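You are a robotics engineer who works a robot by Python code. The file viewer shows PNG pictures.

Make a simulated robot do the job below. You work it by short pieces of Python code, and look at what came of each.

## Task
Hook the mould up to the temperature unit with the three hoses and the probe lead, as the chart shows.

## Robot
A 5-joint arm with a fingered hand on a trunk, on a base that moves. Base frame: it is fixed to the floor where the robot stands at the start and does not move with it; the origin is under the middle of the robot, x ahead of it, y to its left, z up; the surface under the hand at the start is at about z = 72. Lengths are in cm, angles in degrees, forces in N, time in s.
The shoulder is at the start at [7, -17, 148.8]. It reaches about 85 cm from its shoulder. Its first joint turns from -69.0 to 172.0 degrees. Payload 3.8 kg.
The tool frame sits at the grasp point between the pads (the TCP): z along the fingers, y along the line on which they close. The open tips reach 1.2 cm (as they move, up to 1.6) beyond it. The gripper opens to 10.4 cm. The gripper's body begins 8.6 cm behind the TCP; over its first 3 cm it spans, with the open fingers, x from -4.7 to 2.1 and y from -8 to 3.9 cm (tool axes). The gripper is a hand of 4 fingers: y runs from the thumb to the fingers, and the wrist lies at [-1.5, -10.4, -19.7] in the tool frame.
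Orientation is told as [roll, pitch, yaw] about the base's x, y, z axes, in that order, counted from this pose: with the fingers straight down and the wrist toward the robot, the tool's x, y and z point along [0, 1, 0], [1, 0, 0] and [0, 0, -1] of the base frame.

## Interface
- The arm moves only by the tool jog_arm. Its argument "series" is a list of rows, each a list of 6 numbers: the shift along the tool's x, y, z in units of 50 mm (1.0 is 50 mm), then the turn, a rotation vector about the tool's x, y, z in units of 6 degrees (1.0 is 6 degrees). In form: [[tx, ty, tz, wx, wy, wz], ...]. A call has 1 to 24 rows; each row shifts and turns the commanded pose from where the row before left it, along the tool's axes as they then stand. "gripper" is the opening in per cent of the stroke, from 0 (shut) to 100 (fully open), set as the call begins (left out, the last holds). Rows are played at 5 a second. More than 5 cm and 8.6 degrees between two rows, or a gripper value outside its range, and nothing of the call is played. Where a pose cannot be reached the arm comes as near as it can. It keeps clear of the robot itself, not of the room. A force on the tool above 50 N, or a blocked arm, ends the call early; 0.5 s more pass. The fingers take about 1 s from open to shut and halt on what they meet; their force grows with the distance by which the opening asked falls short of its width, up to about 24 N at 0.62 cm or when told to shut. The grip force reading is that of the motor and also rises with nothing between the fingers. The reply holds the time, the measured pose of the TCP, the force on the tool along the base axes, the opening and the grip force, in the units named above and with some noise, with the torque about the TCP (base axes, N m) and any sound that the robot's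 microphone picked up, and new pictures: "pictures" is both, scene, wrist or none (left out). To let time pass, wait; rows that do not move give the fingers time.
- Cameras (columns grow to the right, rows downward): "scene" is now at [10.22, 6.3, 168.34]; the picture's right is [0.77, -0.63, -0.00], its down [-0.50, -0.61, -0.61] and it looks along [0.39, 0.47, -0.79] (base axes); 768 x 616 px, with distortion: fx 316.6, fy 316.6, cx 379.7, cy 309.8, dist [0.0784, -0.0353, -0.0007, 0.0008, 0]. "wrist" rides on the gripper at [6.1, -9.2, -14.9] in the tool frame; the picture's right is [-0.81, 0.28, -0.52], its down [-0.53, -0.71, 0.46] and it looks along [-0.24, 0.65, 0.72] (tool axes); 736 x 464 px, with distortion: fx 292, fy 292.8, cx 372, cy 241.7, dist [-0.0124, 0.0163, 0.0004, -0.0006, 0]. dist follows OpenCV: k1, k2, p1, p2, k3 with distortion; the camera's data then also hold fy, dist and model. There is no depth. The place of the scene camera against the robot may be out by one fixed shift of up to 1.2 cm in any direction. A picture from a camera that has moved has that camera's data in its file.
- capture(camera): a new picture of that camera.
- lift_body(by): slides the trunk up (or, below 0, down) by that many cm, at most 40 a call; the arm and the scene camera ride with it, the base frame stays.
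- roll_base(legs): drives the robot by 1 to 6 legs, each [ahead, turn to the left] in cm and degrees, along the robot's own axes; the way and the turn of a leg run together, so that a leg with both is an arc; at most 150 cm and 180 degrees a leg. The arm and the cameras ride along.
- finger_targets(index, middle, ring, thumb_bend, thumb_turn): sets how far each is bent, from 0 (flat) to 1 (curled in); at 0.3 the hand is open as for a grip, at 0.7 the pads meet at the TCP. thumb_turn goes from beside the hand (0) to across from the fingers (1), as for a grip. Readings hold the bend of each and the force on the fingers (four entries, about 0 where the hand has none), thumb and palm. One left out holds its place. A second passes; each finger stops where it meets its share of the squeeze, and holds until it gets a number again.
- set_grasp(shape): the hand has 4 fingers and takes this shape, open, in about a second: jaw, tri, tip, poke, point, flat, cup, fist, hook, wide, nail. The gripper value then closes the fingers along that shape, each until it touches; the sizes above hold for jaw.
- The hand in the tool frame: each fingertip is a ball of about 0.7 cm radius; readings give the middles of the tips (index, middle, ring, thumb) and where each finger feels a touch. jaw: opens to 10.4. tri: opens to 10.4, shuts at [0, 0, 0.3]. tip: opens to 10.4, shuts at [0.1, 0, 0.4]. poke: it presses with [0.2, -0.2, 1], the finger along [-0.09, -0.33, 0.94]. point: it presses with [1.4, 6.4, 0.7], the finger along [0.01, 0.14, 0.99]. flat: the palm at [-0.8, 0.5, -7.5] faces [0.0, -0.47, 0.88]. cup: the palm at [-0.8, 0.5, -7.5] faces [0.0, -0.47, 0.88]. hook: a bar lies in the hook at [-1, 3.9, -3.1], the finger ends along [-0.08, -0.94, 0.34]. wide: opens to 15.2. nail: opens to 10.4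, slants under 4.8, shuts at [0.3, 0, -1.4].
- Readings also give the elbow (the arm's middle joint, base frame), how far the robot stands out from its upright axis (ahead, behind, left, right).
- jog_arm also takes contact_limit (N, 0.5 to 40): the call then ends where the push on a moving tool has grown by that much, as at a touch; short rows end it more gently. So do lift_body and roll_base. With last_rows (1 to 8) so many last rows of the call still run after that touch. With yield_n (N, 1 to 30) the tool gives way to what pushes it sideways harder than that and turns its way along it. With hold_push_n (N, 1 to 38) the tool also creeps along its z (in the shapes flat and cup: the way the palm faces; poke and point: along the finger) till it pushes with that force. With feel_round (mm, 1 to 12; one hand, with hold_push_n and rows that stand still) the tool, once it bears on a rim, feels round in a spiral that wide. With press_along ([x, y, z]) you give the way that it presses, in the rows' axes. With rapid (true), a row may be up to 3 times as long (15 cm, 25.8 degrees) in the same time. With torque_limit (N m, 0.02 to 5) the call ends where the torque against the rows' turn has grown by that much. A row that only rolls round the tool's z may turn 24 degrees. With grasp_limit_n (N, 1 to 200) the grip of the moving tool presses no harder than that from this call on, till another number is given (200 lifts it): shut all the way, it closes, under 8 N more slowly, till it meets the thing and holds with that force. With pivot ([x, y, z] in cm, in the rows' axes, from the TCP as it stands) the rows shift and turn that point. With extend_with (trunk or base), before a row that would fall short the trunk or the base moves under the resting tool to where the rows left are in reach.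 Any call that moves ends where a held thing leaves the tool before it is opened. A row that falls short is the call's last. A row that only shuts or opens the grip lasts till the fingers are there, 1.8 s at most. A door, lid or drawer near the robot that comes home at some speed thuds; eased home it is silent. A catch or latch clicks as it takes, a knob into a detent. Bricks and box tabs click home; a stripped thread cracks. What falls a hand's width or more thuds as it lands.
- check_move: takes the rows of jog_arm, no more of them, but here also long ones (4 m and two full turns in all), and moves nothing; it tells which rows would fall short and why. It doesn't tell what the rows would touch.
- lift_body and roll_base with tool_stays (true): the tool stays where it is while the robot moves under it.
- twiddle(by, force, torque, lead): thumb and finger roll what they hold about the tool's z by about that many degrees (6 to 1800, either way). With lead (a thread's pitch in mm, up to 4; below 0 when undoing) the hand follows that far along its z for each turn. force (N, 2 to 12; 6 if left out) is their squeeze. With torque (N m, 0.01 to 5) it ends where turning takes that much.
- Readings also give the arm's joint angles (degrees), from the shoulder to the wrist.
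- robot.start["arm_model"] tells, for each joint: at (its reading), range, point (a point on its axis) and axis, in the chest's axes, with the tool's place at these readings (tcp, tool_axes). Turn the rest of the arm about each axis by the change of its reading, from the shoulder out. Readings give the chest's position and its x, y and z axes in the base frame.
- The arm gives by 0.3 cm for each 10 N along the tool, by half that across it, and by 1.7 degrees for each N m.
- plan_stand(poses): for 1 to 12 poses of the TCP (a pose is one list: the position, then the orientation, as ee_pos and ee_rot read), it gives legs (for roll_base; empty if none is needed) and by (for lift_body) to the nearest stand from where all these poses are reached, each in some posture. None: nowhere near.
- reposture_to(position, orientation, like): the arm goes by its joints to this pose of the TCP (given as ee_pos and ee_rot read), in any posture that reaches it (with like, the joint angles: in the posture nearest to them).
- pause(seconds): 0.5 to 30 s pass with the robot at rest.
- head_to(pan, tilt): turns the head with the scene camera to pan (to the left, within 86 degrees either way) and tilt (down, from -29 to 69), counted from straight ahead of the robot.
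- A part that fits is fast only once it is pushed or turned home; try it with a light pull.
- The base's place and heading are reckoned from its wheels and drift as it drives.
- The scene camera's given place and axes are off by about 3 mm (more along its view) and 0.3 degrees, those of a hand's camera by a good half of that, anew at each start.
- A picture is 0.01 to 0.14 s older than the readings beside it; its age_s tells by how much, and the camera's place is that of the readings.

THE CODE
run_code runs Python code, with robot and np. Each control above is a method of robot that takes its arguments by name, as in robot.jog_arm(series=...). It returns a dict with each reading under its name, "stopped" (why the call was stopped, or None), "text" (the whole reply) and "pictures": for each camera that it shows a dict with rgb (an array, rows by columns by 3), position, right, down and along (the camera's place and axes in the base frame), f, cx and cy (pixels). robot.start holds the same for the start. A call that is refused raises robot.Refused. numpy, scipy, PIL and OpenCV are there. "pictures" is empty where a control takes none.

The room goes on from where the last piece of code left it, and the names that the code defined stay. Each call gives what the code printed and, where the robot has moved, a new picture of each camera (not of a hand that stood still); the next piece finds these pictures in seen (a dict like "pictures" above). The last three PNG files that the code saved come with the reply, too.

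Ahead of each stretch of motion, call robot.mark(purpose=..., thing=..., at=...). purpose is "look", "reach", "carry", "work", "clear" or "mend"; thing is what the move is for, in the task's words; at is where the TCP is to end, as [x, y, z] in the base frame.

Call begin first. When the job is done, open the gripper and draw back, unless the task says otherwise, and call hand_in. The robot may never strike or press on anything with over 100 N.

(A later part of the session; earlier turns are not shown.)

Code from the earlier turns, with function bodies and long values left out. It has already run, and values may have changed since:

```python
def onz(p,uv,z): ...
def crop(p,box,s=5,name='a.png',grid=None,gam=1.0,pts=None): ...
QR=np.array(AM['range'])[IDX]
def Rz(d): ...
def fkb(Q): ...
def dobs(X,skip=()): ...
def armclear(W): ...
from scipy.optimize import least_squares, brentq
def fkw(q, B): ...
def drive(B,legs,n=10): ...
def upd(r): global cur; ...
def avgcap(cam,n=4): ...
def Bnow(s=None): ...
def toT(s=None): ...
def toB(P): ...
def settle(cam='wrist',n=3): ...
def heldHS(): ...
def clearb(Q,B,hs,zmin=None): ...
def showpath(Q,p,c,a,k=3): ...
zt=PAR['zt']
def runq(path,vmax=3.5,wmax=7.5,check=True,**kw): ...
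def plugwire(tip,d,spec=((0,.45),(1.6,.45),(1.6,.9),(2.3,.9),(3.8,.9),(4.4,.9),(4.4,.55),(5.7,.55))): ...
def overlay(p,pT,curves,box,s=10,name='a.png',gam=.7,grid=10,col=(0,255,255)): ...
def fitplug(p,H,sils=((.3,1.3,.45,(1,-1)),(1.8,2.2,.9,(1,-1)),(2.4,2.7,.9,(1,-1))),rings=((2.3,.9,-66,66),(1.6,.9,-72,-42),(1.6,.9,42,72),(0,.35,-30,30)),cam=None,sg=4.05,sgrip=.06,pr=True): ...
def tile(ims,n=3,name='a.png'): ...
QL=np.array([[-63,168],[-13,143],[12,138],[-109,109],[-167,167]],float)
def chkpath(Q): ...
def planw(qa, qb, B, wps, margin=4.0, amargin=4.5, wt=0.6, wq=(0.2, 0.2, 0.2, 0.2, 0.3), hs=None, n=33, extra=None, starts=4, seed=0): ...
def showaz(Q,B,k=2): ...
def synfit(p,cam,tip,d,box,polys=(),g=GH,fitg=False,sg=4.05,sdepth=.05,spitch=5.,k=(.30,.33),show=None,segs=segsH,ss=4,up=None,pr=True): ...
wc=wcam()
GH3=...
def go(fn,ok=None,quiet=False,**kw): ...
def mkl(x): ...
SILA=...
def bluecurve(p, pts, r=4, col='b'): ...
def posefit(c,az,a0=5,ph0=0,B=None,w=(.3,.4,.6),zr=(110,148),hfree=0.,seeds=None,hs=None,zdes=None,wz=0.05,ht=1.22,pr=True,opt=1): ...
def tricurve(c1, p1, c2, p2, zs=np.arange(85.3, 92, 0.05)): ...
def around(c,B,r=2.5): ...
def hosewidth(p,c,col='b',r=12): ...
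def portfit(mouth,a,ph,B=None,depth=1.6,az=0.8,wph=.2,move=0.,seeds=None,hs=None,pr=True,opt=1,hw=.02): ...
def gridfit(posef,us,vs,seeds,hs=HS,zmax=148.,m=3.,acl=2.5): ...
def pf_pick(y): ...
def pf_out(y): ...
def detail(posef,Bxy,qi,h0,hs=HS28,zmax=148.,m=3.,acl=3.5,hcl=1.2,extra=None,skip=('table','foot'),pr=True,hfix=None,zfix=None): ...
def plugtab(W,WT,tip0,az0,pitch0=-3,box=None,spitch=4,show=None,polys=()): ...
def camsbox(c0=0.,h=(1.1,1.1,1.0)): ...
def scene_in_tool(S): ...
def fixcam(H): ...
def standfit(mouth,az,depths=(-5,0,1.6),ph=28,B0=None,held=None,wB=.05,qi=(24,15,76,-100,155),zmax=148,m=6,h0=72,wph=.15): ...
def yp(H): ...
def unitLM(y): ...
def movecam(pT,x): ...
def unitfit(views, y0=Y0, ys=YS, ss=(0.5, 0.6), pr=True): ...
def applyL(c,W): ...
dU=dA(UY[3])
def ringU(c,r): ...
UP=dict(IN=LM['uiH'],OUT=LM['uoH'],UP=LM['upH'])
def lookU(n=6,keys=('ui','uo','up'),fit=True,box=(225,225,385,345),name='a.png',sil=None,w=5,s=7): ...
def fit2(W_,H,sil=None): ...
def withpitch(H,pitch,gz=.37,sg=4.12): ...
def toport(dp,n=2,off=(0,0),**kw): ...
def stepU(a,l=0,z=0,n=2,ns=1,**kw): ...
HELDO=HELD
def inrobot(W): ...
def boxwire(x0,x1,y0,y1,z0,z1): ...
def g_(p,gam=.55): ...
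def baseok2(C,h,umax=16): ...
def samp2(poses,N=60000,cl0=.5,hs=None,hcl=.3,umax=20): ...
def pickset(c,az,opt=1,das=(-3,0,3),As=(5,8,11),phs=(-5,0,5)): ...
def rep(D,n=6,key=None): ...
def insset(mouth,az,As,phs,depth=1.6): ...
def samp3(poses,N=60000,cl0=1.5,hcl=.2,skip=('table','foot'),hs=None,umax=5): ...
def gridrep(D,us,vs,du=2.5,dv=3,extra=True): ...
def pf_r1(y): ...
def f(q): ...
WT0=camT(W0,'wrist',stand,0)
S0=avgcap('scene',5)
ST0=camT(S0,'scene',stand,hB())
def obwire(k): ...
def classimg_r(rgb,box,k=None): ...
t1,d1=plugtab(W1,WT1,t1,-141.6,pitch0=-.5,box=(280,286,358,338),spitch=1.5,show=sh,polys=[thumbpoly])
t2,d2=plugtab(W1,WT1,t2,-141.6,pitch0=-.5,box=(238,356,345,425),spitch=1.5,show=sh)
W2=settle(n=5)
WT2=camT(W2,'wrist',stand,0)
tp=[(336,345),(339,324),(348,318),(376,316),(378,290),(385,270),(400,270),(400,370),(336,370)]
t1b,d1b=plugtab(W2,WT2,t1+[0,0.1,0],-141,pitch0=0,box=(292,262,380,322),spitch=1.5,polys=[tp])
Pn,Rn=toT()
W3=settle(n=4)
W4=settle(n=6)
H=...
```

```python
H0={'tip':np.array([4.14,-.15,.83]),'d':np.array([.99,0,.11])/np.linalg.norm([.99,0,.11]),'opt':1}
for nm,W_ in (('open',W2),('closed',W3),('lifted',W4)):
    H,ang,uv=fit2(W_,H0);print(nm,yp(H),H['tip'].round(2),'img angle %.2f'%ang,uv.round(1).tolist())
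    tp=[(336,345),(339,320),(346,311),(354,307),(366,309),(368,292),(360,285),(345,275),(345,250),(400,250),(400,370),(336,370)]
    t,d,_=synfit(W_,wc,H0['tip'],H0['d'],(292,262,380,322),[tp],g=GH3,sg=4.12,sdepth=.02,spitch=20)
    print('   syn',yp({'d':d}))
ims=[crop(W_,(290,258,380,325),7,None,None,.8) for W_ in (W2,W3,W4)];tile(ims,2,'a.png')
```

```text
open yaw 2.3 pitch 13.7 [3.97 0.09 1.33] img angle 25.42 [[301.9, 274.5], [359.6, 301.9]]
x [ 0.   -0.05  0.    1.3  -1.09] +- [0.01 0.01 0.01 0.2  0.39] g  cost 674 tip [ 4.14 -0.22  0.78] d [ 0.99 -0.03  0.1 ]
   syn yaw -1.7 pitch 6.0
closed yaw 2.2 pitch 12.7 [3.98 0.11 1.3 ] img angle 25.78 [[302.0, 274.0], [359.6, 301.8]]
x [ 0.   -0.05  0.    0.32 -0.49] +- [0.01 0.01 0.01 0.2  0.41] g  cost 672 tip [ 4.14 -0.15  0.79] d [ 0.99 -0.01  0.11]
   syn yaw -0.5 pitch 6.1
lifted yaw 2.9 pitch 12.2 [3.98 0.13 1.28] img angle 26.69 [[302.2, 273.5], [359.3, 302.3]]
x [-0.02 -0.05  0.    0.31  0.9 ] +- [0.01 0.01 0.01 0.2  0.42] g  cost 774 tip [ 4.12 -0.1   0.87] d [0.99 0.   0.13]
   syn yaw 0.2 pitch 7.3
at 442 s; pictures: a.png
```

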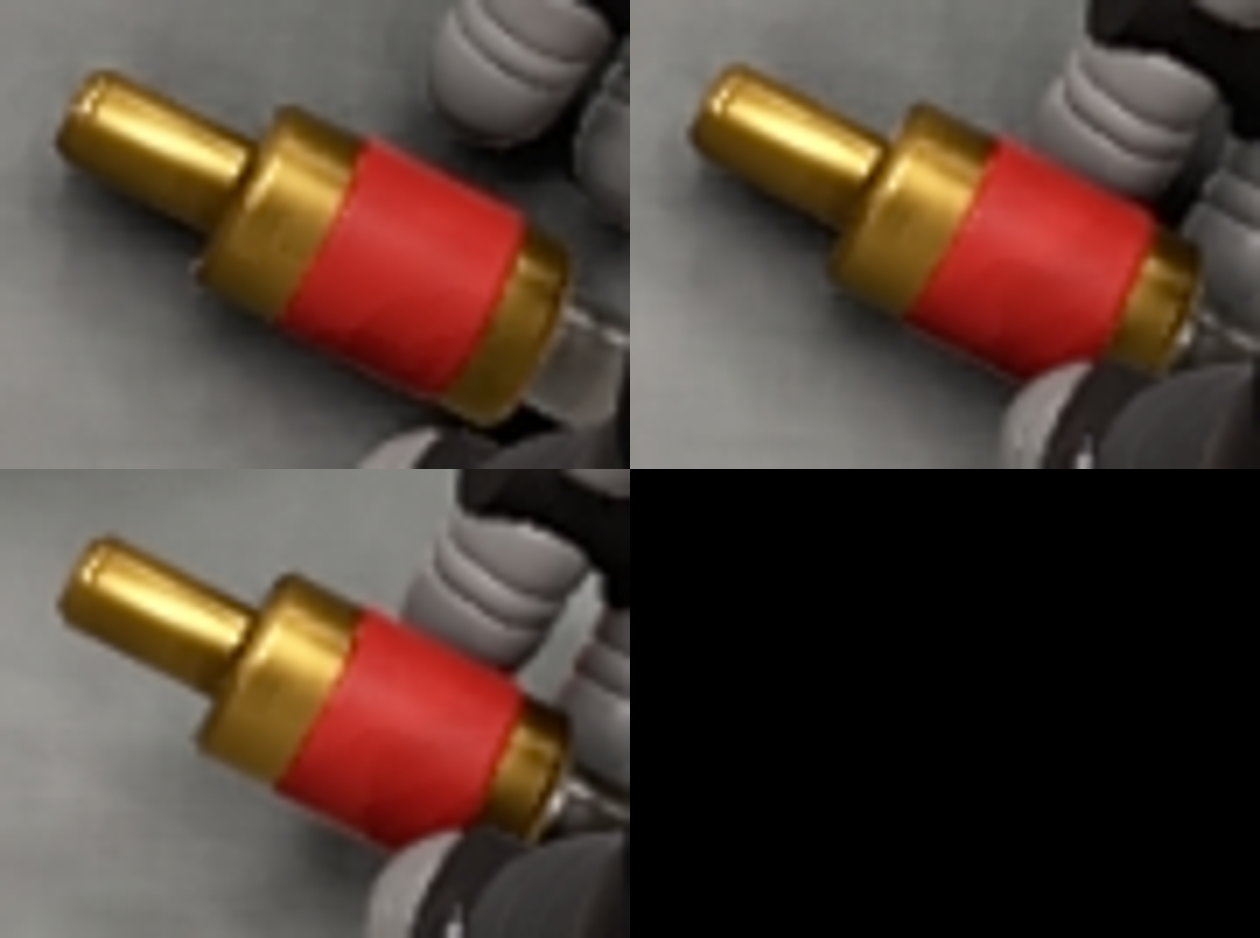

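```python
TPR=[(336,345),(339,320),(346,311),(354,307),(366,309),(368,292),(360,285),(345,275),(345,250),(400,250),(400,370),(336,370)]
def fitR(W_,H,bias=1.,show=None,pr=True):
    t,d=H['tip'],H['d']
    t,d,_=synfit(W_,wc,t,d,(288,258,380,322),[TPR],g=GH3,sg=4.12,sdepth=.02,spitch=20,pr=False,show=show)
    p=np.degrees(np.arctan2(d[2],d[0]));Hn=withpitch(dict(tip=t,d=d,opt=1),p+bias)
    if pr: print('  fitR',yp(Hn),Hn['tip'].round(2))
    return Hn
HELD=fitR(W4,H0)
pts=[(399,393),(385,386),(370,378),(355,371),(342,364),(333,355),(335,348),(345,344.5),(358,348),(370,357),(385,366),(400,375),(410,382)]
c=bluecurve(S0,pts,col='r');X=np.array([onz(ST0,x,zt+.5) for x in c]);print(X[::6].round(1),np.linalg.norm(np.diff(X[::2],axis=0),axis=1).sum())
print(np.linalg.norm(X[0]-t1),np.linalg.norm(X[-1]-t2))
print(UP)
```

```text
fitR yaw 0.7 pitch 8.3 [ 4.11 -0.05  0.96]
[[50.3 -5.7 85.6]
 [52.8 -3.4 85.6]
 [55.3 -1.  85.6]
 [58.   1.4 85.6]
 [60.6  3.9 85.6]
 [63.6  6.2 85.6]
 [67.4  8.1 85.6]
 [71.   8.  85.6]
 [71.   4.2 85.6]
 [68.7  1.2 85.6]
 [65.5 -1.2 85.6]
 [61.9 -3.  85.6]
 [59.2 -5.5 85.6]
 [56.3 -7.7 85.6]
 [53.5 -9.8 85.6]] 52.86472707937698
6.349834296677299 5.734918287882068
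{'IN': array([20.18, 63.74, 90.83]), 'OUT': array([20.  , 70.28, 90.83]), 'UP': array([19.84, 78.85, 90.83])}
at 442 s; pictures: none, as the robot has not moved
```

```python
for ph in (30,38,46):
    for B0 in ((-28,13),(-30,20)):
        x=standfit(UP['IN'],1.58,depths=(-7,0,1.6),ph=ph,B0=np.array(B0),h0=62,wB=.1)
print(QL,QR)
```

```text
B [-34.   14.4 135.5  72.4] cost 0.24
    -7 [  31.    8.   74. -103.  161.] phi 36 arm 12.5 {}
    0 [ 42.  13.  53. -99. 156.] phi 30 arm 6.1 {'unit': 1.5}
    1.6 [ 45.  14.  47. -96. 154.] phi 30 arm 4.7 {'unit': 0.9, 'gauge': 2.1, 'nutIN': 1.0}
B [-33.4  20.5 148.   70.5] cost 0.11
    -7 [ 20.   7.  66. -84. 161.] phi 37 arm 12.5 {}
    0 [ 34.  12.  43. -80. 156.] phi 30 arm 6.1 {'unit': 1.5}
    1.6 [ 38.  13.  36. -77. 155.] phi 29 arm 4.7 {'unit': 0.9, 'gauge': 2.1, 'nutIN': 1.0}
B [-31.7  13.3 130.9  68.3] cost 0.20
    -7 [  28.    2.   87. -102.  161.] phi 49 arm 12.6 {}
    0 [  40.    8.   67. -103.  157.] phi 38 arm 6.0 {'unit': 1.3}
    1.6 [  43.    9.   62. -102.  155.] phi 37 arm 4.6 {'unit': 0.7, 'gauge': 2.1, 'nutIN': 1.0}
B [-31.8  19.7 148.   65.8] cost 0.12
    -7 [ 17.   2.  69. -74. 159.] phi 48 arm 12.6 {}
    0 [ 31.   7.  49. -76. 155.] phi 38 arm 6.0 {'unit': 1.3}
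    1.6 [ 34.   8.  43. -74. 154.] phi 37 arm 4.6 {'unit': 0.7, 'gauge': 2.1, 'nutIN': 1.0}
B [-29.7  12.9 148.   65.8] cost 0.15
    -7 [ 23.  -2.  58. -60. 160.] phi 57 arm 13.2 {}
    0 [ 39.   3.  32. -60. 158.] phi 46 arm 6.0 {'unit': 1.2}
    1.6 [ 47.   4.  18. -55. 156.] phi 45 arm 4.5 {'unit': 0.4, 'gauge': 2.3, 'nutIN': 1.0}
B [-31.3  20.2 148.   58.6] cost 0.12
    -7 [ 15.  -4.  69. -65. 153.] phi 56 arm 13.1 {}
    0 [ 29.   1.  51. -69. 152.] phi 46 arm 6.0 {'unit': 1.2}
    1.6 [ 32.   2.  46. -68. 151.] phi 45 arm 4.5 {'unit': 0.4, 'gauge': 2.3, 'nutIN': 1.0}
[[ -63.  168.]
 [ -13.  143.]
 [  12.  138.]
 [-109.  109.]
 [-167.  167.]] [[ -66.  170.]
 [ -23.  147.]
 [   2.  144.]
 [-115.  115.]
 [-172.  172.]]
at 442 s; pictures: none, as the robot has not moved
```

```python
for px in [(322,190),(290,145),(355,185),(60,90),(20,88)]: print(px,onz(WT0,px,0).round(0))
B=Bnow().copy()
def pose1(P,az,z,qi,wt=.3):
    Bx=[B[0],B[1],z,B[3]]
    def f(q):
        p,R=fkw(q,Bx)[:2];d=R@HELD['d']
        return np.r_[5*(p-P),.15*((np.degrees(np.arctan2(d[1],d[0]))-az+180)%360-180),wt*np.degrees(d[2]),.1*np.degrees(np.arccos(-R[2,2]))]
    s=least_squares(f,np.clip(qi,QL[:,0]+.1,QL[:,1]-.1),bounds=(QL[:,0],QL[:,1]));p,R,c,a=clearb(s.x[None],Bx,heldHS());d=R[0]@HELD['d']
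    print(np.round(P),z,'q',s.x.round(0),'az %.0f pitch %.0f tilt %.0f'%(np.degrees(np.arctan2(d[1],d[0])),np.degrees(np.arcsin(d[2])),np.degrees(np.arccos(-R[0][2,2]))),'hand %.1f arm %.1f'%(c[0],a[0]),'err %.2f'%np.linalg.norm(p[0]-P));return s.x
for z in (132,137,142):
    for P in ([52,31,104],[52,31,108],[55,30,100],[54,34.5,108]):
        for az in (175,140): pose1(np.array(P),az,z,[-20,110,80,40,60])
```

```text
(322, 190) [-52.  95.   0.]
(290, 145) [-97.  93.   0.]
(355, 185) [-52. 124.   0.]
(60, 90) [-145.  -16.    0.]
(20, 88) [-144.  -29.    0.]
[ 52  31 104] 132 q [  35.  -13.   97. -109.   27.] az 92 pitch 12 tilt 28 hand 1.9 arm -6.8 err 3.00
[ 52  31 104] 132 q [  34.  -13.   98. -109.   33.] az 86 pitch 14 tilt 31 hand 1.8 arm -6.7 err 2.83
[ 52  31 108] 132 q [  35.  -13.  106. -109.   30.] az 89 pitch 16 tilt 28 hand 4.9 arm -6.8 err 3.68
[ 52  31 108] 132 q [  34.  -13.  106. -109.   35.] az 84 pitch 19 tilt 31 hand 5.0 arm -6.7 err 3.55
[ 55  30 100] 132 q [ -42.  143.  127.   -7. -121.] az 22 pitch 17 tilt 59 hand 4.9 arm 8.5 err 22.30
[ 55  30 100] 132 q [ 31. -13.  12. 101.  19.] az 123 pitch 25 tilt 111 hand -6.2 arm -6.8 err 0.74
[ 54.  34. 108.] 132 q [  44.  -13.   87. -109.   35.] az 85 pitch 13 tilt 31 hand 3.0 arm -5.5 err 4.87
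[ 54.  34. 108.] 132 q [  44.  -13.   89. -109.   40.] az 80 pitch 15 tilt 33 hand 3.1 arm -5.9 err 4.78
[ 52  31 104] 137 q [  40.  -13.   79. -109.   19.] az 100 pitch 5 tilt 33 hand 1.2 arm -2.5 err 2.07
[ 52  31 104] 137 q [  38.  -13.   82. -109.   27.] az 92 pitch 7 tilt 34 hand 1.0 arm -3.2 err 1.81
[ 52  31 108] 137 q [  36.  -13.   94. -109.   25.] az 93 pitch 11 tilt 28 hand 4.3 arm -4.1 err 2.82
[ 52  31 108] 137 q [  35.  -13.   96. -109.   32.] az 86 pitch 13 tilt 31 hand 4.4 arm -4.5 err 2.63
[ 55  30 100] 137 q [  53.  -13.   47. -101.  -13.] az 136 pitch 0 tilt 36 hand 0.6 arm 0.2 err 0.57
[ 55  30 100] 137 q [  45.  -13.   62. -101.   -6.] az 126 pitch 1 tilt 30 hand 1.2 arm -1.0 err 0.24
[ 54.  34. 108.] 137 q [  67.  -13.   32. -109.   38.] az 88 pitch -8 tilt 48 hand 2.6 arm 7.1 err 3.30
[ 54.  34. 108.] 137 q [  68.  -13.   30. -109.   44.] az 83 pitch -10 tilt 48 hand 2.5 arm 7.6 err 3.18
[ 52  31 104] 142 q [  53.  -13.   44. -105.   13.] az 111 pitch -0 tilt 46 hand 1.0 arm 4.9 err 1.10
[ 52  31 104] 142 q [  51.  -13.   48. -106.   20.] az 103 pitch -1 tilt 46 hand 0.5 arm 4.1 err 0.74
[ 52  31 108] 142 q [  43.  -13.   72. -109.   16.] az 104 pitch 4 tilt 35 hand 3.7 arm 2.3 err 1.90
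[ 52  31 108] 142 q [  40.  -13.   77. -109.   25.] az 95 pitch 5 tilt 35 hand 3.8 arm 2.2 err 1.60
[ 55  30 100] 142 q [ 50. -13.  43. -92. -22.] az 144 pitch -1 tilt 32 hand -0.2 arm 3.8 err 0.44
[ 55  30 100] 142 q [ 39. -13.  63. -91. -13.] az 131 pitch -1 tilt 24 hand 0.6 arm 1.6 err 0.14
[ 54.  34. 108.] 142 q [  57.  -13.   43. -106.   39.] az 86 pitch -4 tilt 45 hand 2.6 arm 7.0 err 2.61
[ 54.  34. 108.] 142 q [  56.  -13.   44. -107.   45.] az 79 pitch -5 tilt 46 hand 2.6 arm 6.6 err 2.42
at 442 s; pictures: none, as the robot has not moved
```

```python
rng=np.random.default_rng(0)
def sampP(Bxyh,box,N=1500000,zr=(125,148),tiltmax=55,pmax=30,held=None):
    held=held or HELD
    q=rng.uniform(QL[:,0],QL[:,1],(N,5));p,R,W=fkb(q);Rh=Rz(Bxyh[2]);p=p@Rh.T+[Bxyh[0],Bxyh[1],0];R=Rh@R
    d=R@held['d'];m=(p[:,0]>box[0])&(p[:,0]<box[1])&(p[:,1]>box[2])&(p[:,1]<box[3])&(-R[:,2,2]>np.cos(np.radians(tiltmax)))&(abs(d[:,2])<np.sin(np.radians(pmax)))
    zt_=box[4]-p[:,2];m&=(zt_>zr[0])&(zt_<zr[1]);out=[]
    for qq,z,dd,RR in zip(q[m],zt_[m],d[m],R[m]):
        pp,_,c,a=clearb(qq[None],[Bxyh[0],Bxyh[1],z,Bxyh[2]],heldHS())
        out.append(np.r_[qq,z,pp[0],np.degrees(np.arctan2(dd[1],dd[0]))%360,np.degrees(np.arcsin(dd[2])),np.degrees(np.arccos(-RR[2,2])),c[0],a[0]])
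    return np.array(out)
o=sampP((B[0],B[1],B[3]),(48,58,27,36,106));o=o[(o[:,-1]>3)&(o[:,-2]>2)];print(len(o))
np.set_printoptions(linewidth=200,suppress=True)
for a0 in range(0,360,15):
    m=(o[:,9]>=a0)&(o[:,9]<a0+15)
    if m.any(): oo=o[m];print(m.sum(),oo[(oo[:,11]+abs(oo[:,10])).argmin()].round(0))
```

```text
18
5 [  28.  -11.   82. -102.   94.  147.   54.   29.  106.   23.    2.   48.    5.    4.]
1 [  47.   -8.   50. -102.   80.  148.   57.   28.  106.   39.  -10.   43.    5.    8.]
2 [ 36.  -9.  72. -96.  69. 146.  58.  29. 106.  48.   7.  42.   4.   4.]
2 [ 16. -12.  99. -88.  28. 147.  51.  27. 106.  87.  15.  29.   5.   3.]
2 [ 15. -13. 100. -82.  23. 147.  52.  28. 106.  91.  16.  26.   4.   4.]
2 [  59.  -10.   37. -100.   15.  142.   57.   29.  106.  107.   -2.   42.    3.    8.]
2 [  36.  -12.   76. -102.   -7.  145.   53.   27.  106.  125.    1.   27.    5.    4.]
1 [  68.  -13.   27. -101.  -27.  137.   58.   29.  106.  152.   -0.   40.    3.    8.]
1 [  53.  -13.   39. -109.  147.  147.   56.   30.  106.  334.  -23.   31.    4.   10.]
at 442 s; pictures: none, as the robot has not moved
```

```python
hs=heldHS()
def legpath(B0,lg,n=8): return drive((B0[0],B0[1],B0[3]),lg,n)
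def evalq(q,z,D):
    p,R,W=fkb(q[None]);out=[]
    h=np.radians(D[:,2]);Rh=np.stack([np.stack([np.cos(h),-np.sin(h),0*h],1),np.stack([np.sin(h),np.cos(h),0*h],1),np.stack([0*h,0*h,1+0*h],1)],1);c=np.c_[D[:,:2],np.full(len(D),z)]
    P=Rh@p[0]+c;RR=Rh@R[0];WW=np.einsum('nij,kj->nki',Rh,W[0])+c[:,None]
    X=np.einsum('nij,kj->nki',RR,hs[:,:3])+P[:,None]
    return P,RR,(dobs(X,('foot',))-hs[:,3]).min(1),armclear(WW)
BIN=np.array([-31.5,17,66.])
def fopt(x,azd):
    q=x[:5];z=x[5];lg=[[x[6],x[7]],[x[8],x[9]]];D=legpath(B,lg,12);P,RR,c,a=evalq(q,z,D);d=RR[0]@HELD['d']
    m=np.exp(-((P[:,0]-33)/12)**2)
    return np.r_[.5*(D[-1,:2]-BIN[:2]),.25*(D[-1,2]-BIN[2]),2*np.clip(5-c,0,None),2*np.clip(5-a,0,None),.8*m*np.clip(31-P[:,1],0,None),.5*(P[0,2]-107),.3*(P[0,0]-52),.3*(P[0,1]-32),3*max(0,z-147.5),
        .05*((np.degrees(np.arctan2(d[1],d[0]))-azd+180)%360-180),.1*np.degrees(d[2]),.05*np.degrees(np.arccos(-RR[0,2,2])),2*np.clip(QL[:,0]-q,0,None),2*np.clip(q-QL[:,1],0,None),.02*x[6],.02*x[8]]
for azd in (100,130,160):
  for qi in ([36,-12,76,-102,-7],[59,-10,37,-100,15]):
    s=least_squares(fopt,np.r_[qi,146,-44,10,22,38],args=(azd,));x=s.x
    D=legpath(B,[[x[6],x[7]],[x[8],x[9]]],12);P,RR,c,a=evalq(x[:5],x[5],D);d=RR[0]@HELD['d']
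    print(azd,'cost %.1f'%s.cost,x.round(0),'az %.0f pitch %.0f tilt %.0f'%(np.degrees(np.arctan2(d[1],d[0])),np.degrees(d[2]),np.degrees(np.arccos(-RR[0,2,2]))),'min',c.min().round(1),a.min().round(1),D[12].round(0),D[-1].round(0));print('    ',P[::3].round(0).tolist())
```

```text
100 cost 3.5 [ 32. -13.  83. -94.   6. 148. -67.  32.  47.  17.] az 110 pitch 5 tilt 21 min 4.8 5.0 [-56. -23.  50.] [-31.  17.  67.]
     [[55.0, 30.0, 109.0], [36.0, 31.0, 109.0], [18.0, 30.0, 109.0], [-0.0, 26.0, 109.0], [-17.0, 20.0, 109.0], [-13.0, 32.0, 109.0], [-10.0, 44.0, 109.0], [-8.0, 57.0, 109.0], [-7.0, 70.0, 109.0]]
100 cost 3.5 [ 32. -13.  83. -94.   6. 148. -67.  32.  47.  17.] az 110 pitch 5 tilt 21 min 4.8 5.0 [-56. -23.  50.] [-31.  17.  67.]
     [[55.0, 30.0, 109.0], [36.0, 31.0, 109.0], [18.0, 30.0, 109.0], [-0.0, 26.0, 109.0], [-17.0, 20.0, 109.0], [-13.0, 32.0, 109.0], [-10.0, 44.0, 109.0], [-8.0, 57.0, 109.0], [-7.0, 70.0, 109.0]]
130 cost 3.3 [ 32. -13.  83. -93.  -8. 148. -67.  35.  49.  14.] az 124 pitch -0 tilt 15 min 4.8 5.0 [-55. -25.  53.] [-31.  17.  67.]
     [[55.0, 29.0, 109.0], [36.0, 31.0, 109.0], [18.0, 30.0, 109.0], [-1.0, 26.0, 109.0], [-18.0, 20.0, 109.0], [-14.0, 32.0, 109.0], [-11.0, 44.0, 109.0], [-8.0, 57.0, 109.0], [-6.0, 69.0, 109.0]]
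130 cost 3.3 [ 32. -13.  83. -93.  -8. 148. -67.  35.  49.  14.] az 124 pitch -0 tilt 15 min 4.8 5.0 [-55. -25.  53.] [-31.  17.  67.]
     [[55.0, 29.0, 109.0], [36.0, 31.0, 109.0], [18.0, 30.0, 109.0], [-1.0, 26.0, 109.0], [-18.0, 20.0, 109.0], [-14.0, 32.0, 109.0], [-11.0, 44.0, 109.0], [-8.0, 57.0, 109.0], [-6.0, 69.0, 109.0]]
160 cost 4.3 [ 38. -13.  73. -98. -26. 148. -68.  38.  50.  11.] az 143 pitch -5 tilt 20 min 4.8 6.2 [-55. -27.  56.] [-31.  17.  67.]
     [[55.0, 28.0, 109.0], [36.0, 31.0, 109.0], [17.0, 30.0, 109.0], [-2.0, 26.0, 109.0], [-20.0, 20.0, 109.0], [-15.0, 32.0, 109.0], [-12.0, 44.0, 109.0], [-8.0, 56.0, 109.0], [-6.0, 69.0, 109.0]]
160 cost 4.3 [ 38. -13.  73. -98. -26. 148. -68.  38.  50.  11.] az 143 pitch -5 tilt 20 min 4.8 6.2 [-55. -27.  56.] [-31.  17.  67.]
     [[55.0, 28.0, 109.0], [36.0, 31.0, 109.0], [17.0, 30.0, 109.0], [-2.0, 26.0, 109.0], [-20.0, 20.0, 109.0], [-15.0, 32.0, 109.0], [-12.0, 44.0, 109.0], [-8.0, 56.0, 109.0], [-6.0, 69.0, 109.0]]
at 442 s; pictures: none, as the robot has not moved
```

```python
for B0 in ((-15,2),(-20,5),(-15,8),(-22,10),(-26,8),(-18,12)):
    for ph in (40,):
        x=standfit(UP['IN'],1.58,depths=(-7,0,1.6),ph=ph,B0=np.array(B0),h0=75,wB=1.,wph=.05,m=3)
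```

```text
B [-15.8   2.5 147.1  68.3] cost 4.77
    -7 [ 25. -12.  33.  -8. 165.] phi 89 arm 14.9 {}
    0 [ 32.  -7.  33. -28. 165.] phi 75 arm 10.5 {'table': 2.4}
    1.6 [ 35.  -6.  30. -31. 165.] phi 72 arm 8.8 {'unit': 2.1, 'table': 2.5, 'nutIN': 1.0}
B [-20.3   5.1 148.   68.5] cost 1.46
    -7 [ 22.  -9.  46. -27. 164.] phi 79 arm 16.2 {}
    0 [ 34.  -4.  34. -42. 164.] phi 64 arm 8.2 {}
    1.6 [ 40.  -2.  26. -42. 164.] phi 61 arm 6.4 {'unit': 2.1, 'nutIN': 1.0}
B [-15.6   8.2 148.   69.7] cost 3.00
    -7 [ 11. -11.  57. -21. 163.] phi 85 arm 16.1 {}
    0 [ 18.  -6.  57. -41. 165.] phi 71 arm 9.7 {}
    1.6 [ 21.  -4.  55. -46. 165.] phi 68 arm 7.8 {'unit': 2.1, 'nutIN': 1.0}
B [-22.1  10.1 135.2  70.2] cost 0.57
    -7 [ 10.  -7.  93. -67. 164.] phi 74 arm 15.5 {}
    0 [ 25.   0.  80. -87. 164.] phi 55 arm 6.7 {}
    1.6 [ 29.   2.  76. -90. 163.] phi 51 arm 4.9 {'unit': 1.5, 'nutIN': 1.0}
B [-26.1   8.1 135.8  69.3] cost 0.27
    -7 [ 20.  -4.  82. -74. 164.] phi 66 arm 14.2 {}
    0 [ 35.   2.  64. -85. 162.] phi 50 arm 6.2 {'unit': 1.7}
    1.6 [ 39.   3.  58. -85. 161.] phi 47 arm 4.6 {'unit': 0.6, 'gauge': 2.4, 'nutIN': 1.0}
B [-18.3  12.1 148.   69.8] cost 1.27
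    -7 [  6.  -9.  70. -36. 163.] phi 77 arm 16.0 {}
    0 [ 16.  -2.  65. -56. 164.] phi 62 arm 7.9 {}
    1.6 [ 19.  -1.  63. -59. 164.] phi 59 arm 6.0 {'unit': 2.1, 'nutIN': 1.0}
at 442 s; pictures: none, as the robot has not moved
```

```python
BIN=np.array([-24.,10,69.])
def tract(P,r2,L=47):
    r=np.array(r2[:2],float);out=[]
    for p in P:
        h=np.sqrt(max(L*L-(p[2]-86)**2,25));e=r-p[:2];n=np.linalg.norm(e)
        if n>h: r=p[:2]+e*h/n
        out.append(r.copy())
    return np.array(out)
def fopt(x,azd,zh,pit):
    q=x[:5];z=x[5];lg=[[x[6],x[7]],[x[8],x[9]]];D=legpath(B,lg,12);P,RR,c,a=evalq(q,z,D[:13]);d=RR[0]@HELD['d']
    return np.r_[.5*(D[-1,:2]-BIN[:2]),.25*(D[-1,2]-BIN[2]),2*np.clip(5-c,0,None),2*np.clip(5.5-a,0,None),.3*(P[12,1]-38),.5*(P[0,2]-zh),.3*(P[0,0]-55),.4*(P[0,1]-31),3*max(0,z-147.5),
        .05*((np.degrees(np.arctan2(d[1],d[0]))-azd+180)%360-180),.1*(np.degrees(np.arcsin(d[2]))-pit),.03*np.degrees(np.arccos(-RR[0,2,2])),2*np.clip(QL[:,0]-q,0,None),2*np.clip(q-QL[:,1],0,None),.02*x[6],.02*x[8]]
RES={}
for zh,pit in ((116,25),(120,30),(125,35)):
  for azd in (110,140):
    s=least_squares(fopt,np.r_[32,-12,83,-94,0,146,-44,10,22,38],args=(azd,zh,pit));x=s.x;RES[zh,azd]=x
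    D=legpath(B,[[x[6],x[7]],[x[8],x[9]]],12);P,RR,c,a=evalq(x[:5],x[5],D);d=RR[0]@HELD['d']
    print(zh,azd,'cost %.1f'%s.cost,x.round(0),'az %.0f pitch %.0f tilt %.0f'%(np.degrees(np.arctan2(d[1],d[0])),np.degrees(np.arcsin(d[2])),np.degrees(np.arccos(-RR[0,2,2]))),'min',c.min().round(1),a.min().round(1),D[12].round(0),D[-1].round(0));print('    ',P[::3].round(0).tolist());print('    ',tract(P[:13],(52.2,-10.7))[::2].round(0).tolist())
```

```text
116 110 cost 2.0 [ 33. -13.  92. -94.  24. 148. -43.  37.  24.  14.] az 94 pitch 14 tilt 25 min 10.8 5.5 [-35. -12.  55.] [-24.  10.  69.]
     [[57.0, 31.0, 116.0], [44.0, 36.0, 116.0], [30.0, 39.0, 116.0], [15.0, 39.0, 116.0], [1.0, 37.0, 116.0], [1.0, 45.0, 116.0], [1.0, 52.0, 116.0], [0.0, 59.0, 116.0], [-1.0, 66.0, 116.0]]
     [[53.0, -5.0], [53.0, -2.0], [51.0, 3.0], [49.0, 8.0], [44.0, 13.0], [39.0, 17.0], [33.0, 21.0]]
116 140 cost 3.9 [ 33. -13.  92. -94.  13. 148. -43.  39.  25.  13.] az 104 pitch 9 tilt 19 min 10.8 5.5 [-35. -12.  56.] [-24.  10.  69.]
     [[57.0, 30.0, 116.0], [44.0, 36.0, 116.0], [29.0, 39.0, 116.0], [15.0, 39.0, 116.0], [0.0, 37.0, 116.0], [1.0, 45.0, 116.0], [1.0, 52.0, 116.0], [0.0, 59.0, 116.0], [-1.0, 66.0, 116.0]]
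     [[53.0, -6.0], [53.0, -2.0], [51.0, 3.0], [48.0, 8.0], [44.0, 13.0], [39.0, 17.0], [32.0, 21.0]]
120 110 cost 2.4 [ 33. -13.  99. -96.  28. 148. -43.  38.  25.  14.] az 90 pitch 18 tilt 28 min 13.9 5.5 [-35. -12.  56.] [-24.  10.  69.]
     [[58.0, 30.0, 120.0], [44.0, 35.0, 120.0], [30.0, 38.0, 120.0], [15.0, 39.0, 120.0], [1.0, 37.0, 120.0], [1.0, 45.0, 120.0], [1.0, 52.0, 120.0], [0.0, 59.0, 120.0], [-1.0, 66.0, 120.0]]
     [[53.0, -2.0], [53.0, 2.0], [51.0, 7.0], [48.0, 12.0], [44.0, 17.0], [38.0, 21.0], [31.0, 25.0]]
120 140 cost 4.7 [ 33. -13.  99. -95.  19. 148. -43.  38.  25.  13.] az 99 pitch 14 tilt 22 min 14.2 5.5 [-35. -12.  56.] [-24.  10.  69.]
     [[58.0, 30.0, 120.0], [44.0, 35.0, 120.0], [30.0, 38.0, 120.0], [15.0, 39.0, 120.0], [1.0, 37.0, 120.0], [1.0, 45.0, 120.0], [1.0, 52.0, 120.0], [1.0, 59.0, 120.0], [-0.0, 66.0, 120.0]]
     [[53.0, -2.0], [53.0, 2.0], [51.0, 7.0], [48.0, 12.0], [44.0, 17.0], [38.0, 21.0], [31.0, 24.0]]
125 110 cost 5.2 [ 10. -13. 117. -51.  30. 148. -45.  48.  28.   4.] az 95 pitch 35 tilt 53 min 12.5 5.3 [-34. -16.  66.] [-23.  10.  70.]
     [[59.0, 26.0, 124.0], [44.0, 33.0, 124.0], [29.0, 38.0, 124.0], [13.0, 39.0, 124.0], [-3.0, 37.0, 124.0], [-1.0, 44.0, 124.0], [0.0, 51.0, 124.0], [2.0, 58.0, 124.0], [3.0, 65.0, 124.0]]
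     [[54.0, -1.0], [53.0, 4.0], [51.0, 10.0], [46.0, 16.0], [40.0, 22.0], [32.0, 26.0], [24.0, 29.0]]
125 140 cost 5.4 [ 33. -13. 107. -94.  25. 148. -43.  39.  25.  13.] az 95 pitch 20 tilt 28 min 17.1 5.5 [-35. -13.  57.] [-24.  10.  69.]
     [[58.0, 29.0, 125.0], [45.0, 35.0, 125.0], [30.0, 38.0, 125.0], [16.0, 39.0, 125.0], [1.0, 37.0, 125.0], [2.0, 45.0, 125.0], [2.0, 52.0, 125.0], [1.0, 59.0, 125.0], [1.0, 66.0, 125.0]]
     [[54.0, 4.0], [54.0, 8.0], [52.0, 13.0], [47.0, 19.0], [41.0, 24.0], [34.0, 27.0], [26.0, 30.0]]
at 442 s; pictures: none, as the robot has not moved
```

```python
q1e=np.array([33,-12.5,106,-95,28.]);Bh=np.array([B[0],B[1],147.5,B[3]])
def exq(Q,p,R):
    d=R@HELD['d'];s=np.linspace(0,1,len(Q));return np.r_[.06*(np.degrees(np.arcsin(d[:,2]))-(5+17*s)),.5*np.clip(49-p[:,0],0,None)]
Q,p,c,a=planw(cur.q,q1e,Bh,[[54,-3,117],[58,10,121]],margin=7,amargin=5.5,wt=.25,extra=exq,starts=3)
showpath(Q,p,c,a,2);showaz(Q,Bh)
print([int(np.degrees(np.arccos(-fkw(q_,Bh)[1][2,2]))) for q_ in Q[::2]])
print([fkw(q_,Bh)[2][2].round(0).tolist() for q_ in Q[::4]])
```

```text
[-63. 140.  83.  64.  41.] [ 48.2  -7.  115.2] hand 6.6 arm 18.7
    [-52. 123.  91.  52.  48.] [ 49.3  -8.2 116.5] hand 7.3 arm 22.4
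    [-41. 106.  98.  40.  54.] [ 50.4  -6.9 117.2] hand 8.4 arm 18.3
    [-33.  88. 104.  27.  57.] [ 51.9  -4.4 117.8] hand 10.4 arm 13.4
    [-26.  72. 109.  15.  58.] [ 53.7  -1.5 118.5] hand 9.7 arm 9.4
    [-20.  58. 113.   3.  57.] [ 55.5   1.  119.4] hand 7.6 arm 7.1
    [-15.  46. 117.  -8.  54.] [ 57.    3.2 120.2] hand 7.0 arm 6.4
    [-10.  36. 120. -19.  51.] [ 57.9   5.4 120.9] hand 7.3 arm 6.4
    [ -7.  27. 122. -29.  47.] [ 58.3   7.7 121.4] hand 8.2 arm 6.5
    [ -3.  18. 124. -38.  43.] [ 58.3  10.1 121.4] hand 9.5 arm 5.9
    [  2.  11. 125. -49.  39.] [ 58.5  12.6 121.4] hand 11.2 arm 5.7
    [  7.   5. 123. -59.  37.] [ 59.2  14.9 121.5] hand 13.5 arm 6.5
    [ 14.   2. 121. -70.  35.] [ 60.2  16.8 122.1] hand 16.6 arm 7.2
    [ 22.   0. 117. -80.  33.] [ 61.2  18.5 123.1] hand 17.6 arm 5.4
    [ 27.  -3. 113. -87.  31.] [ 61.4  20.8 123.8] hand 17.0 arm 5.0
    [ 31.  -7. 109. -92.  30.] [ 60.4  24.4 124.1] hand 17.5 arm 4.8
    [ 33. -13. 106. -95.  28.] [ 58.2  29.  124.1] hand 19.2 arm 5.3
[[-142, 0], [-164, -11], [173, -16], [152, -15], [135, -9], [123, -1], [114, 5], [107, 11], [101, 15], [97, 19], [92, 22], [89, 22], [87, 21], [86, 20], [86, 19], [88, 19], [91, 21]]
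[8, 5, 17, 30, 41, 48, 52, 53, 52, 50, 46, 42, 36, 32, 28, 27, 28]
[[41.0, -14.0, 157.0], [29.0, -30.0, 152.0], [19.0, -32.0, 137.0], [15.0, -25.0, 124.0], [15.0, -16.0, 117.0], [16.0, -6.0, 114.0], [22.0, 1.0, 115.0], [28.0, 6.0, 119.0], [28.0, 12.0, 121.0]]
at 442 s; pictures: none, as the robot has not moved
```

```python
print([round(float(clearb(np.array([cur.q]),[B[0],B[1],z,B[3]],heldHS())[2][0]),1) for z in np.arange(122,148,3)])
r=go('lift_body',by=round(147.5-Bnow()[2],2))
W5=settle(n=5);fitR(W5,HELD)
S5=avgcap('scene',4);crop(S5,(280,230,520,440),5,'a.png',20,.8)
```

```text
[3.2, 3.8, 3.8, 3.8, 3.8, 3.8, 3.8, 4.0, 5.6]
[lift_body] stopped None; time_s 445.5; ee_pos [48.81, 3.41, 115.04]; ee_rot [8.1, -0.8, 141.8]; force [0.5, -0.4, -0.4]; torque [0.0, 0.0, -0.04]
finger_gap 1.28; gripper_force 8.1; finger forces [3.2, 3.7, 0.0, 0.1, 6.8, 0.0]
fingertips [[0.95, 1.18, 0.48], [-0.94, 0.9, 0.37], [-2.45, -0.38, -6.51], [0.02, -1.66, 0.27]]
joint angles [-62.9, 140.4, 0.0, 82.7, 0.0, 64.1, 40.7]; chest position [-3.8, 11.82, 147.36]; 
  >> touch: [[0.92, 0.66, 0.45], [-0.82, 0.41, 0.4], -, [0.01, -1.03, 0.32]]
  fitR yaw -1.3 pitch 5.3 [ 4.12 -0.17  0.75]
at 446 s; pictures: scene, wrist, a.png
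```

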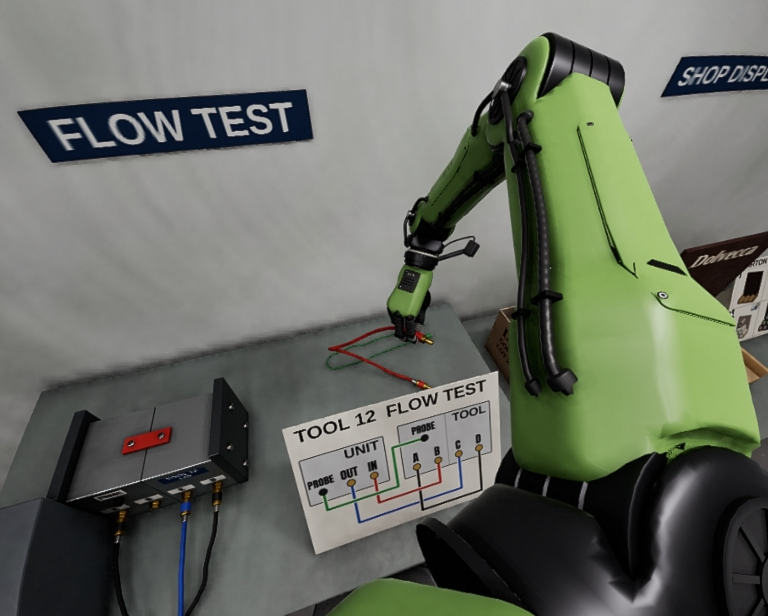

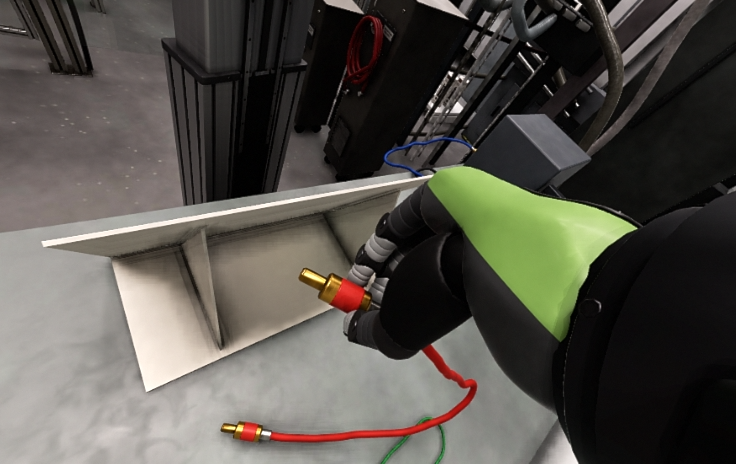

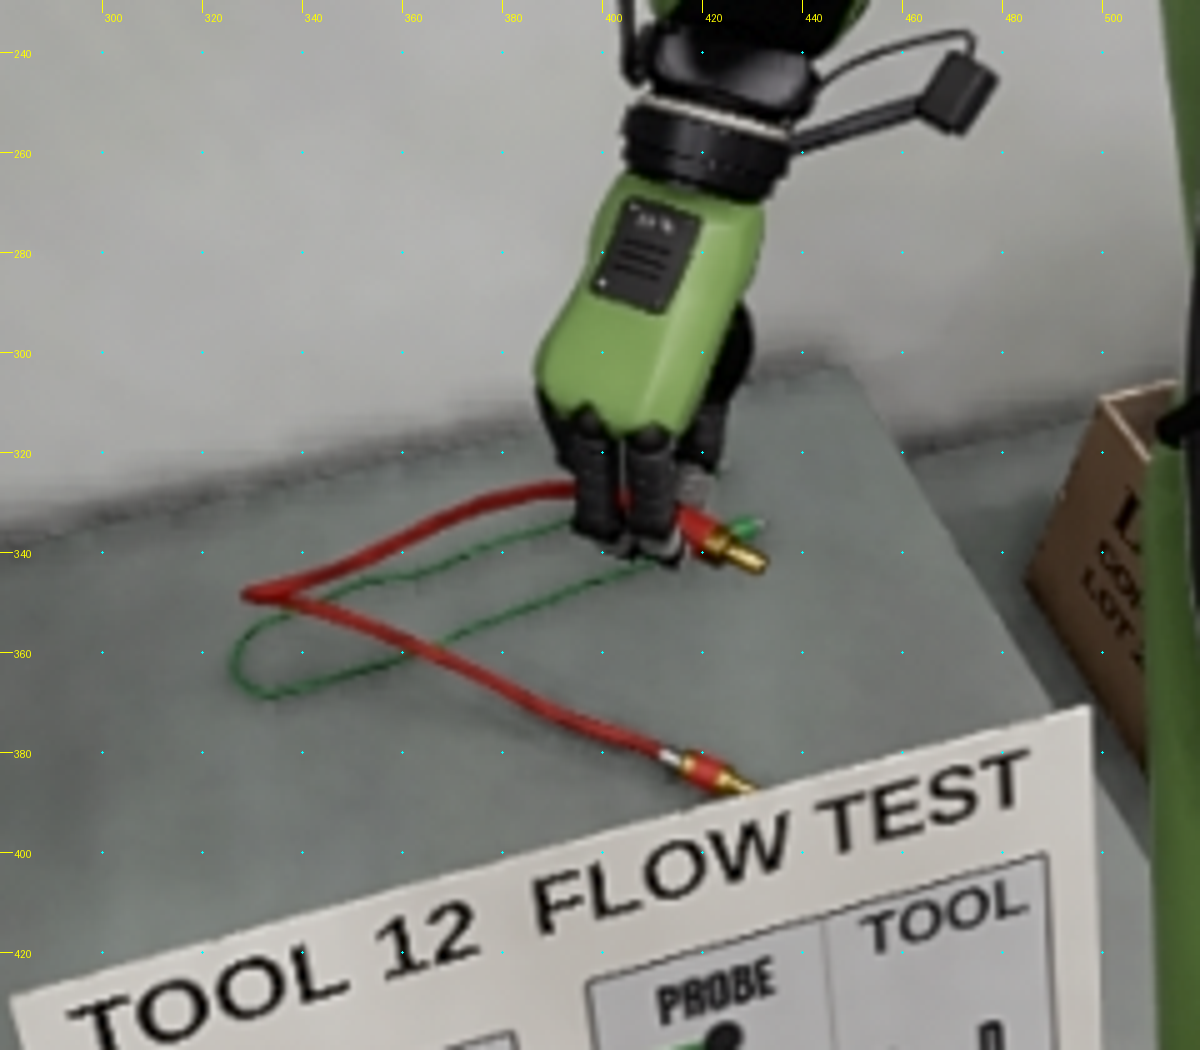

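```python
Q[0]=cur.q;print(chkpath(Q))
r=runq(Q[:17],vmax=3,wmax=7,grasp_limit_n=10)
W6=settle(n=4);fitR(W6,HELD);print(toT()[0])
```

```text
every row is in reach
rows 20
stopped None; time_s 450.8; ee_pos [54.87, 20.06, 121.34]; ee_rot [29.7, -45.9, 9.5]; force [-0.5, 0.2, 0.0]; torque [0.03, -0.02, -0.01]
finger_gap 1.26; gripper_force 9.9; finger forces [4.3, 5.0, 0.0, 0.0, 9.2, 0.0]
fingertips [[0.74, 1.24, 0.31], [-0.75, 0.98, 0.46], [-2.45, -0.38, -6.51], [0.0, -1.57, 0.17]]
joint angles [-6.8, 26.7, 0.0, 122.5, 0.0, -28.1, 46.7]; chest position [-3.96, 11.79, 147.42]; 
  >> touch: [[0.82, 0.72, 0.4], [-0.62, 0.35, 0.45], -, [0.1, -1.1, 0.31]]
  >> joints allow a turn about the tool's z of: [0.0, 0.0]
q err [-0.3   0.01  0.2   0.47  0.06]
  fitR yaw 1.7 pitch 7.0 [4.07 0.02 0.87]
[ 58.15   7.92 121.33]
at 451 s; pictures: scene, wrist
```

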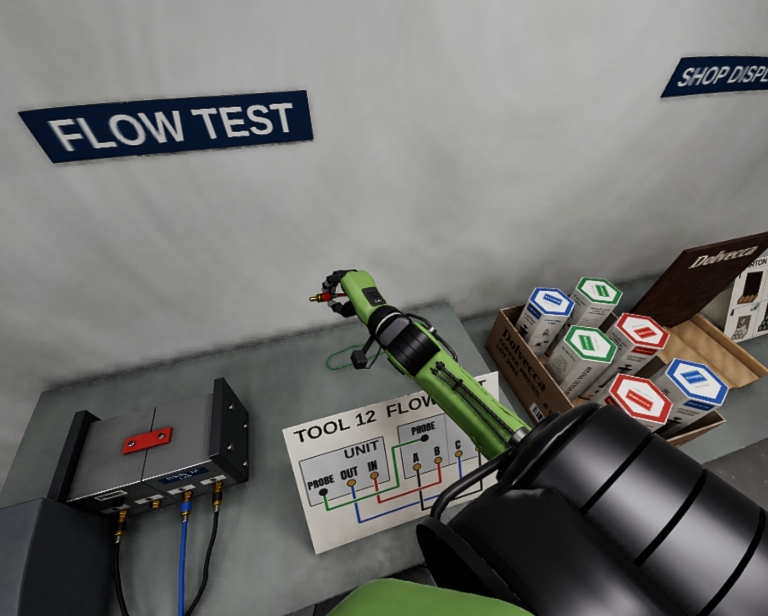

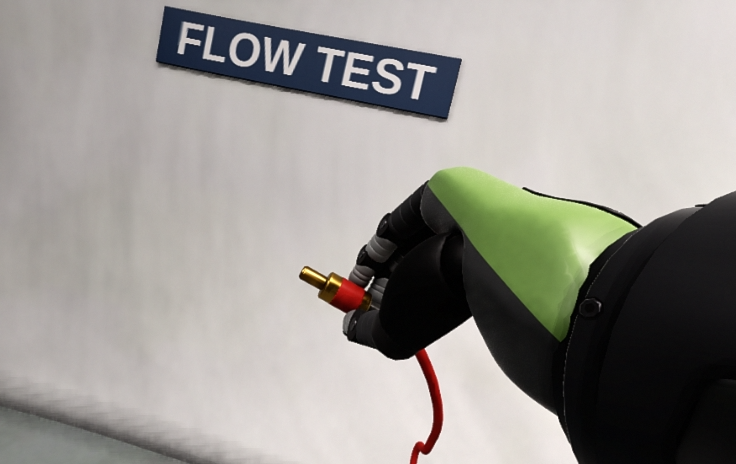

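```python
Q2=np.array(Q[16:]);Q2[0]=cur.q
r=runq(Q2,vmax=3,wmax=7)
W7=settle(n=4);fitR(W7,HELD);print(toT()[0]);S7=avgcap('scene',4);crop(S7,(200,230,520,480),4,'a.png',20,.8)
```

```text
rows 10
stopped None; time_s 453.4; ee_pos [50.57, 40.63, 123.96]; ee_rot [29.1, 0.1, 15.2]; force [0.0, 0.1, -0.7]; torque [0.0, 0.0, 0.0]
finger_gap 1.2; gripper_force 9.7; finger forces [3.7, 5.2, 0.1, 0.0, 8.4, 0.0]
fingertips [[0.78, 1.23, 0.45], [-0.75, 0.98, 0.46], [-2.45, -0.38, -6.51], [0.04, -1.63, 0.27]]
joint angles [33.0, -12.3, 0.0, 106.0, 0.0, -94.9, 28.2]; chest position [-3.97, 11.82, 147.42]; 
  >> touch: [[0.83, 0.73, 0.34], [-0.82, 0.35, 0.4], -, [0.02, -1.04, 0.33]]
  >> joints allow a turn about the tool's z of: [0.0, 0.0]
q err [-0.   0.2  0.   0.1  0.2]
  fitR yaw 1.8 pitch 8.5 [ 4.06 -0.03  0.98]
[ 58.51  28.79 124.02]
at 454 s; pictures: scene, wrist, a.png
```

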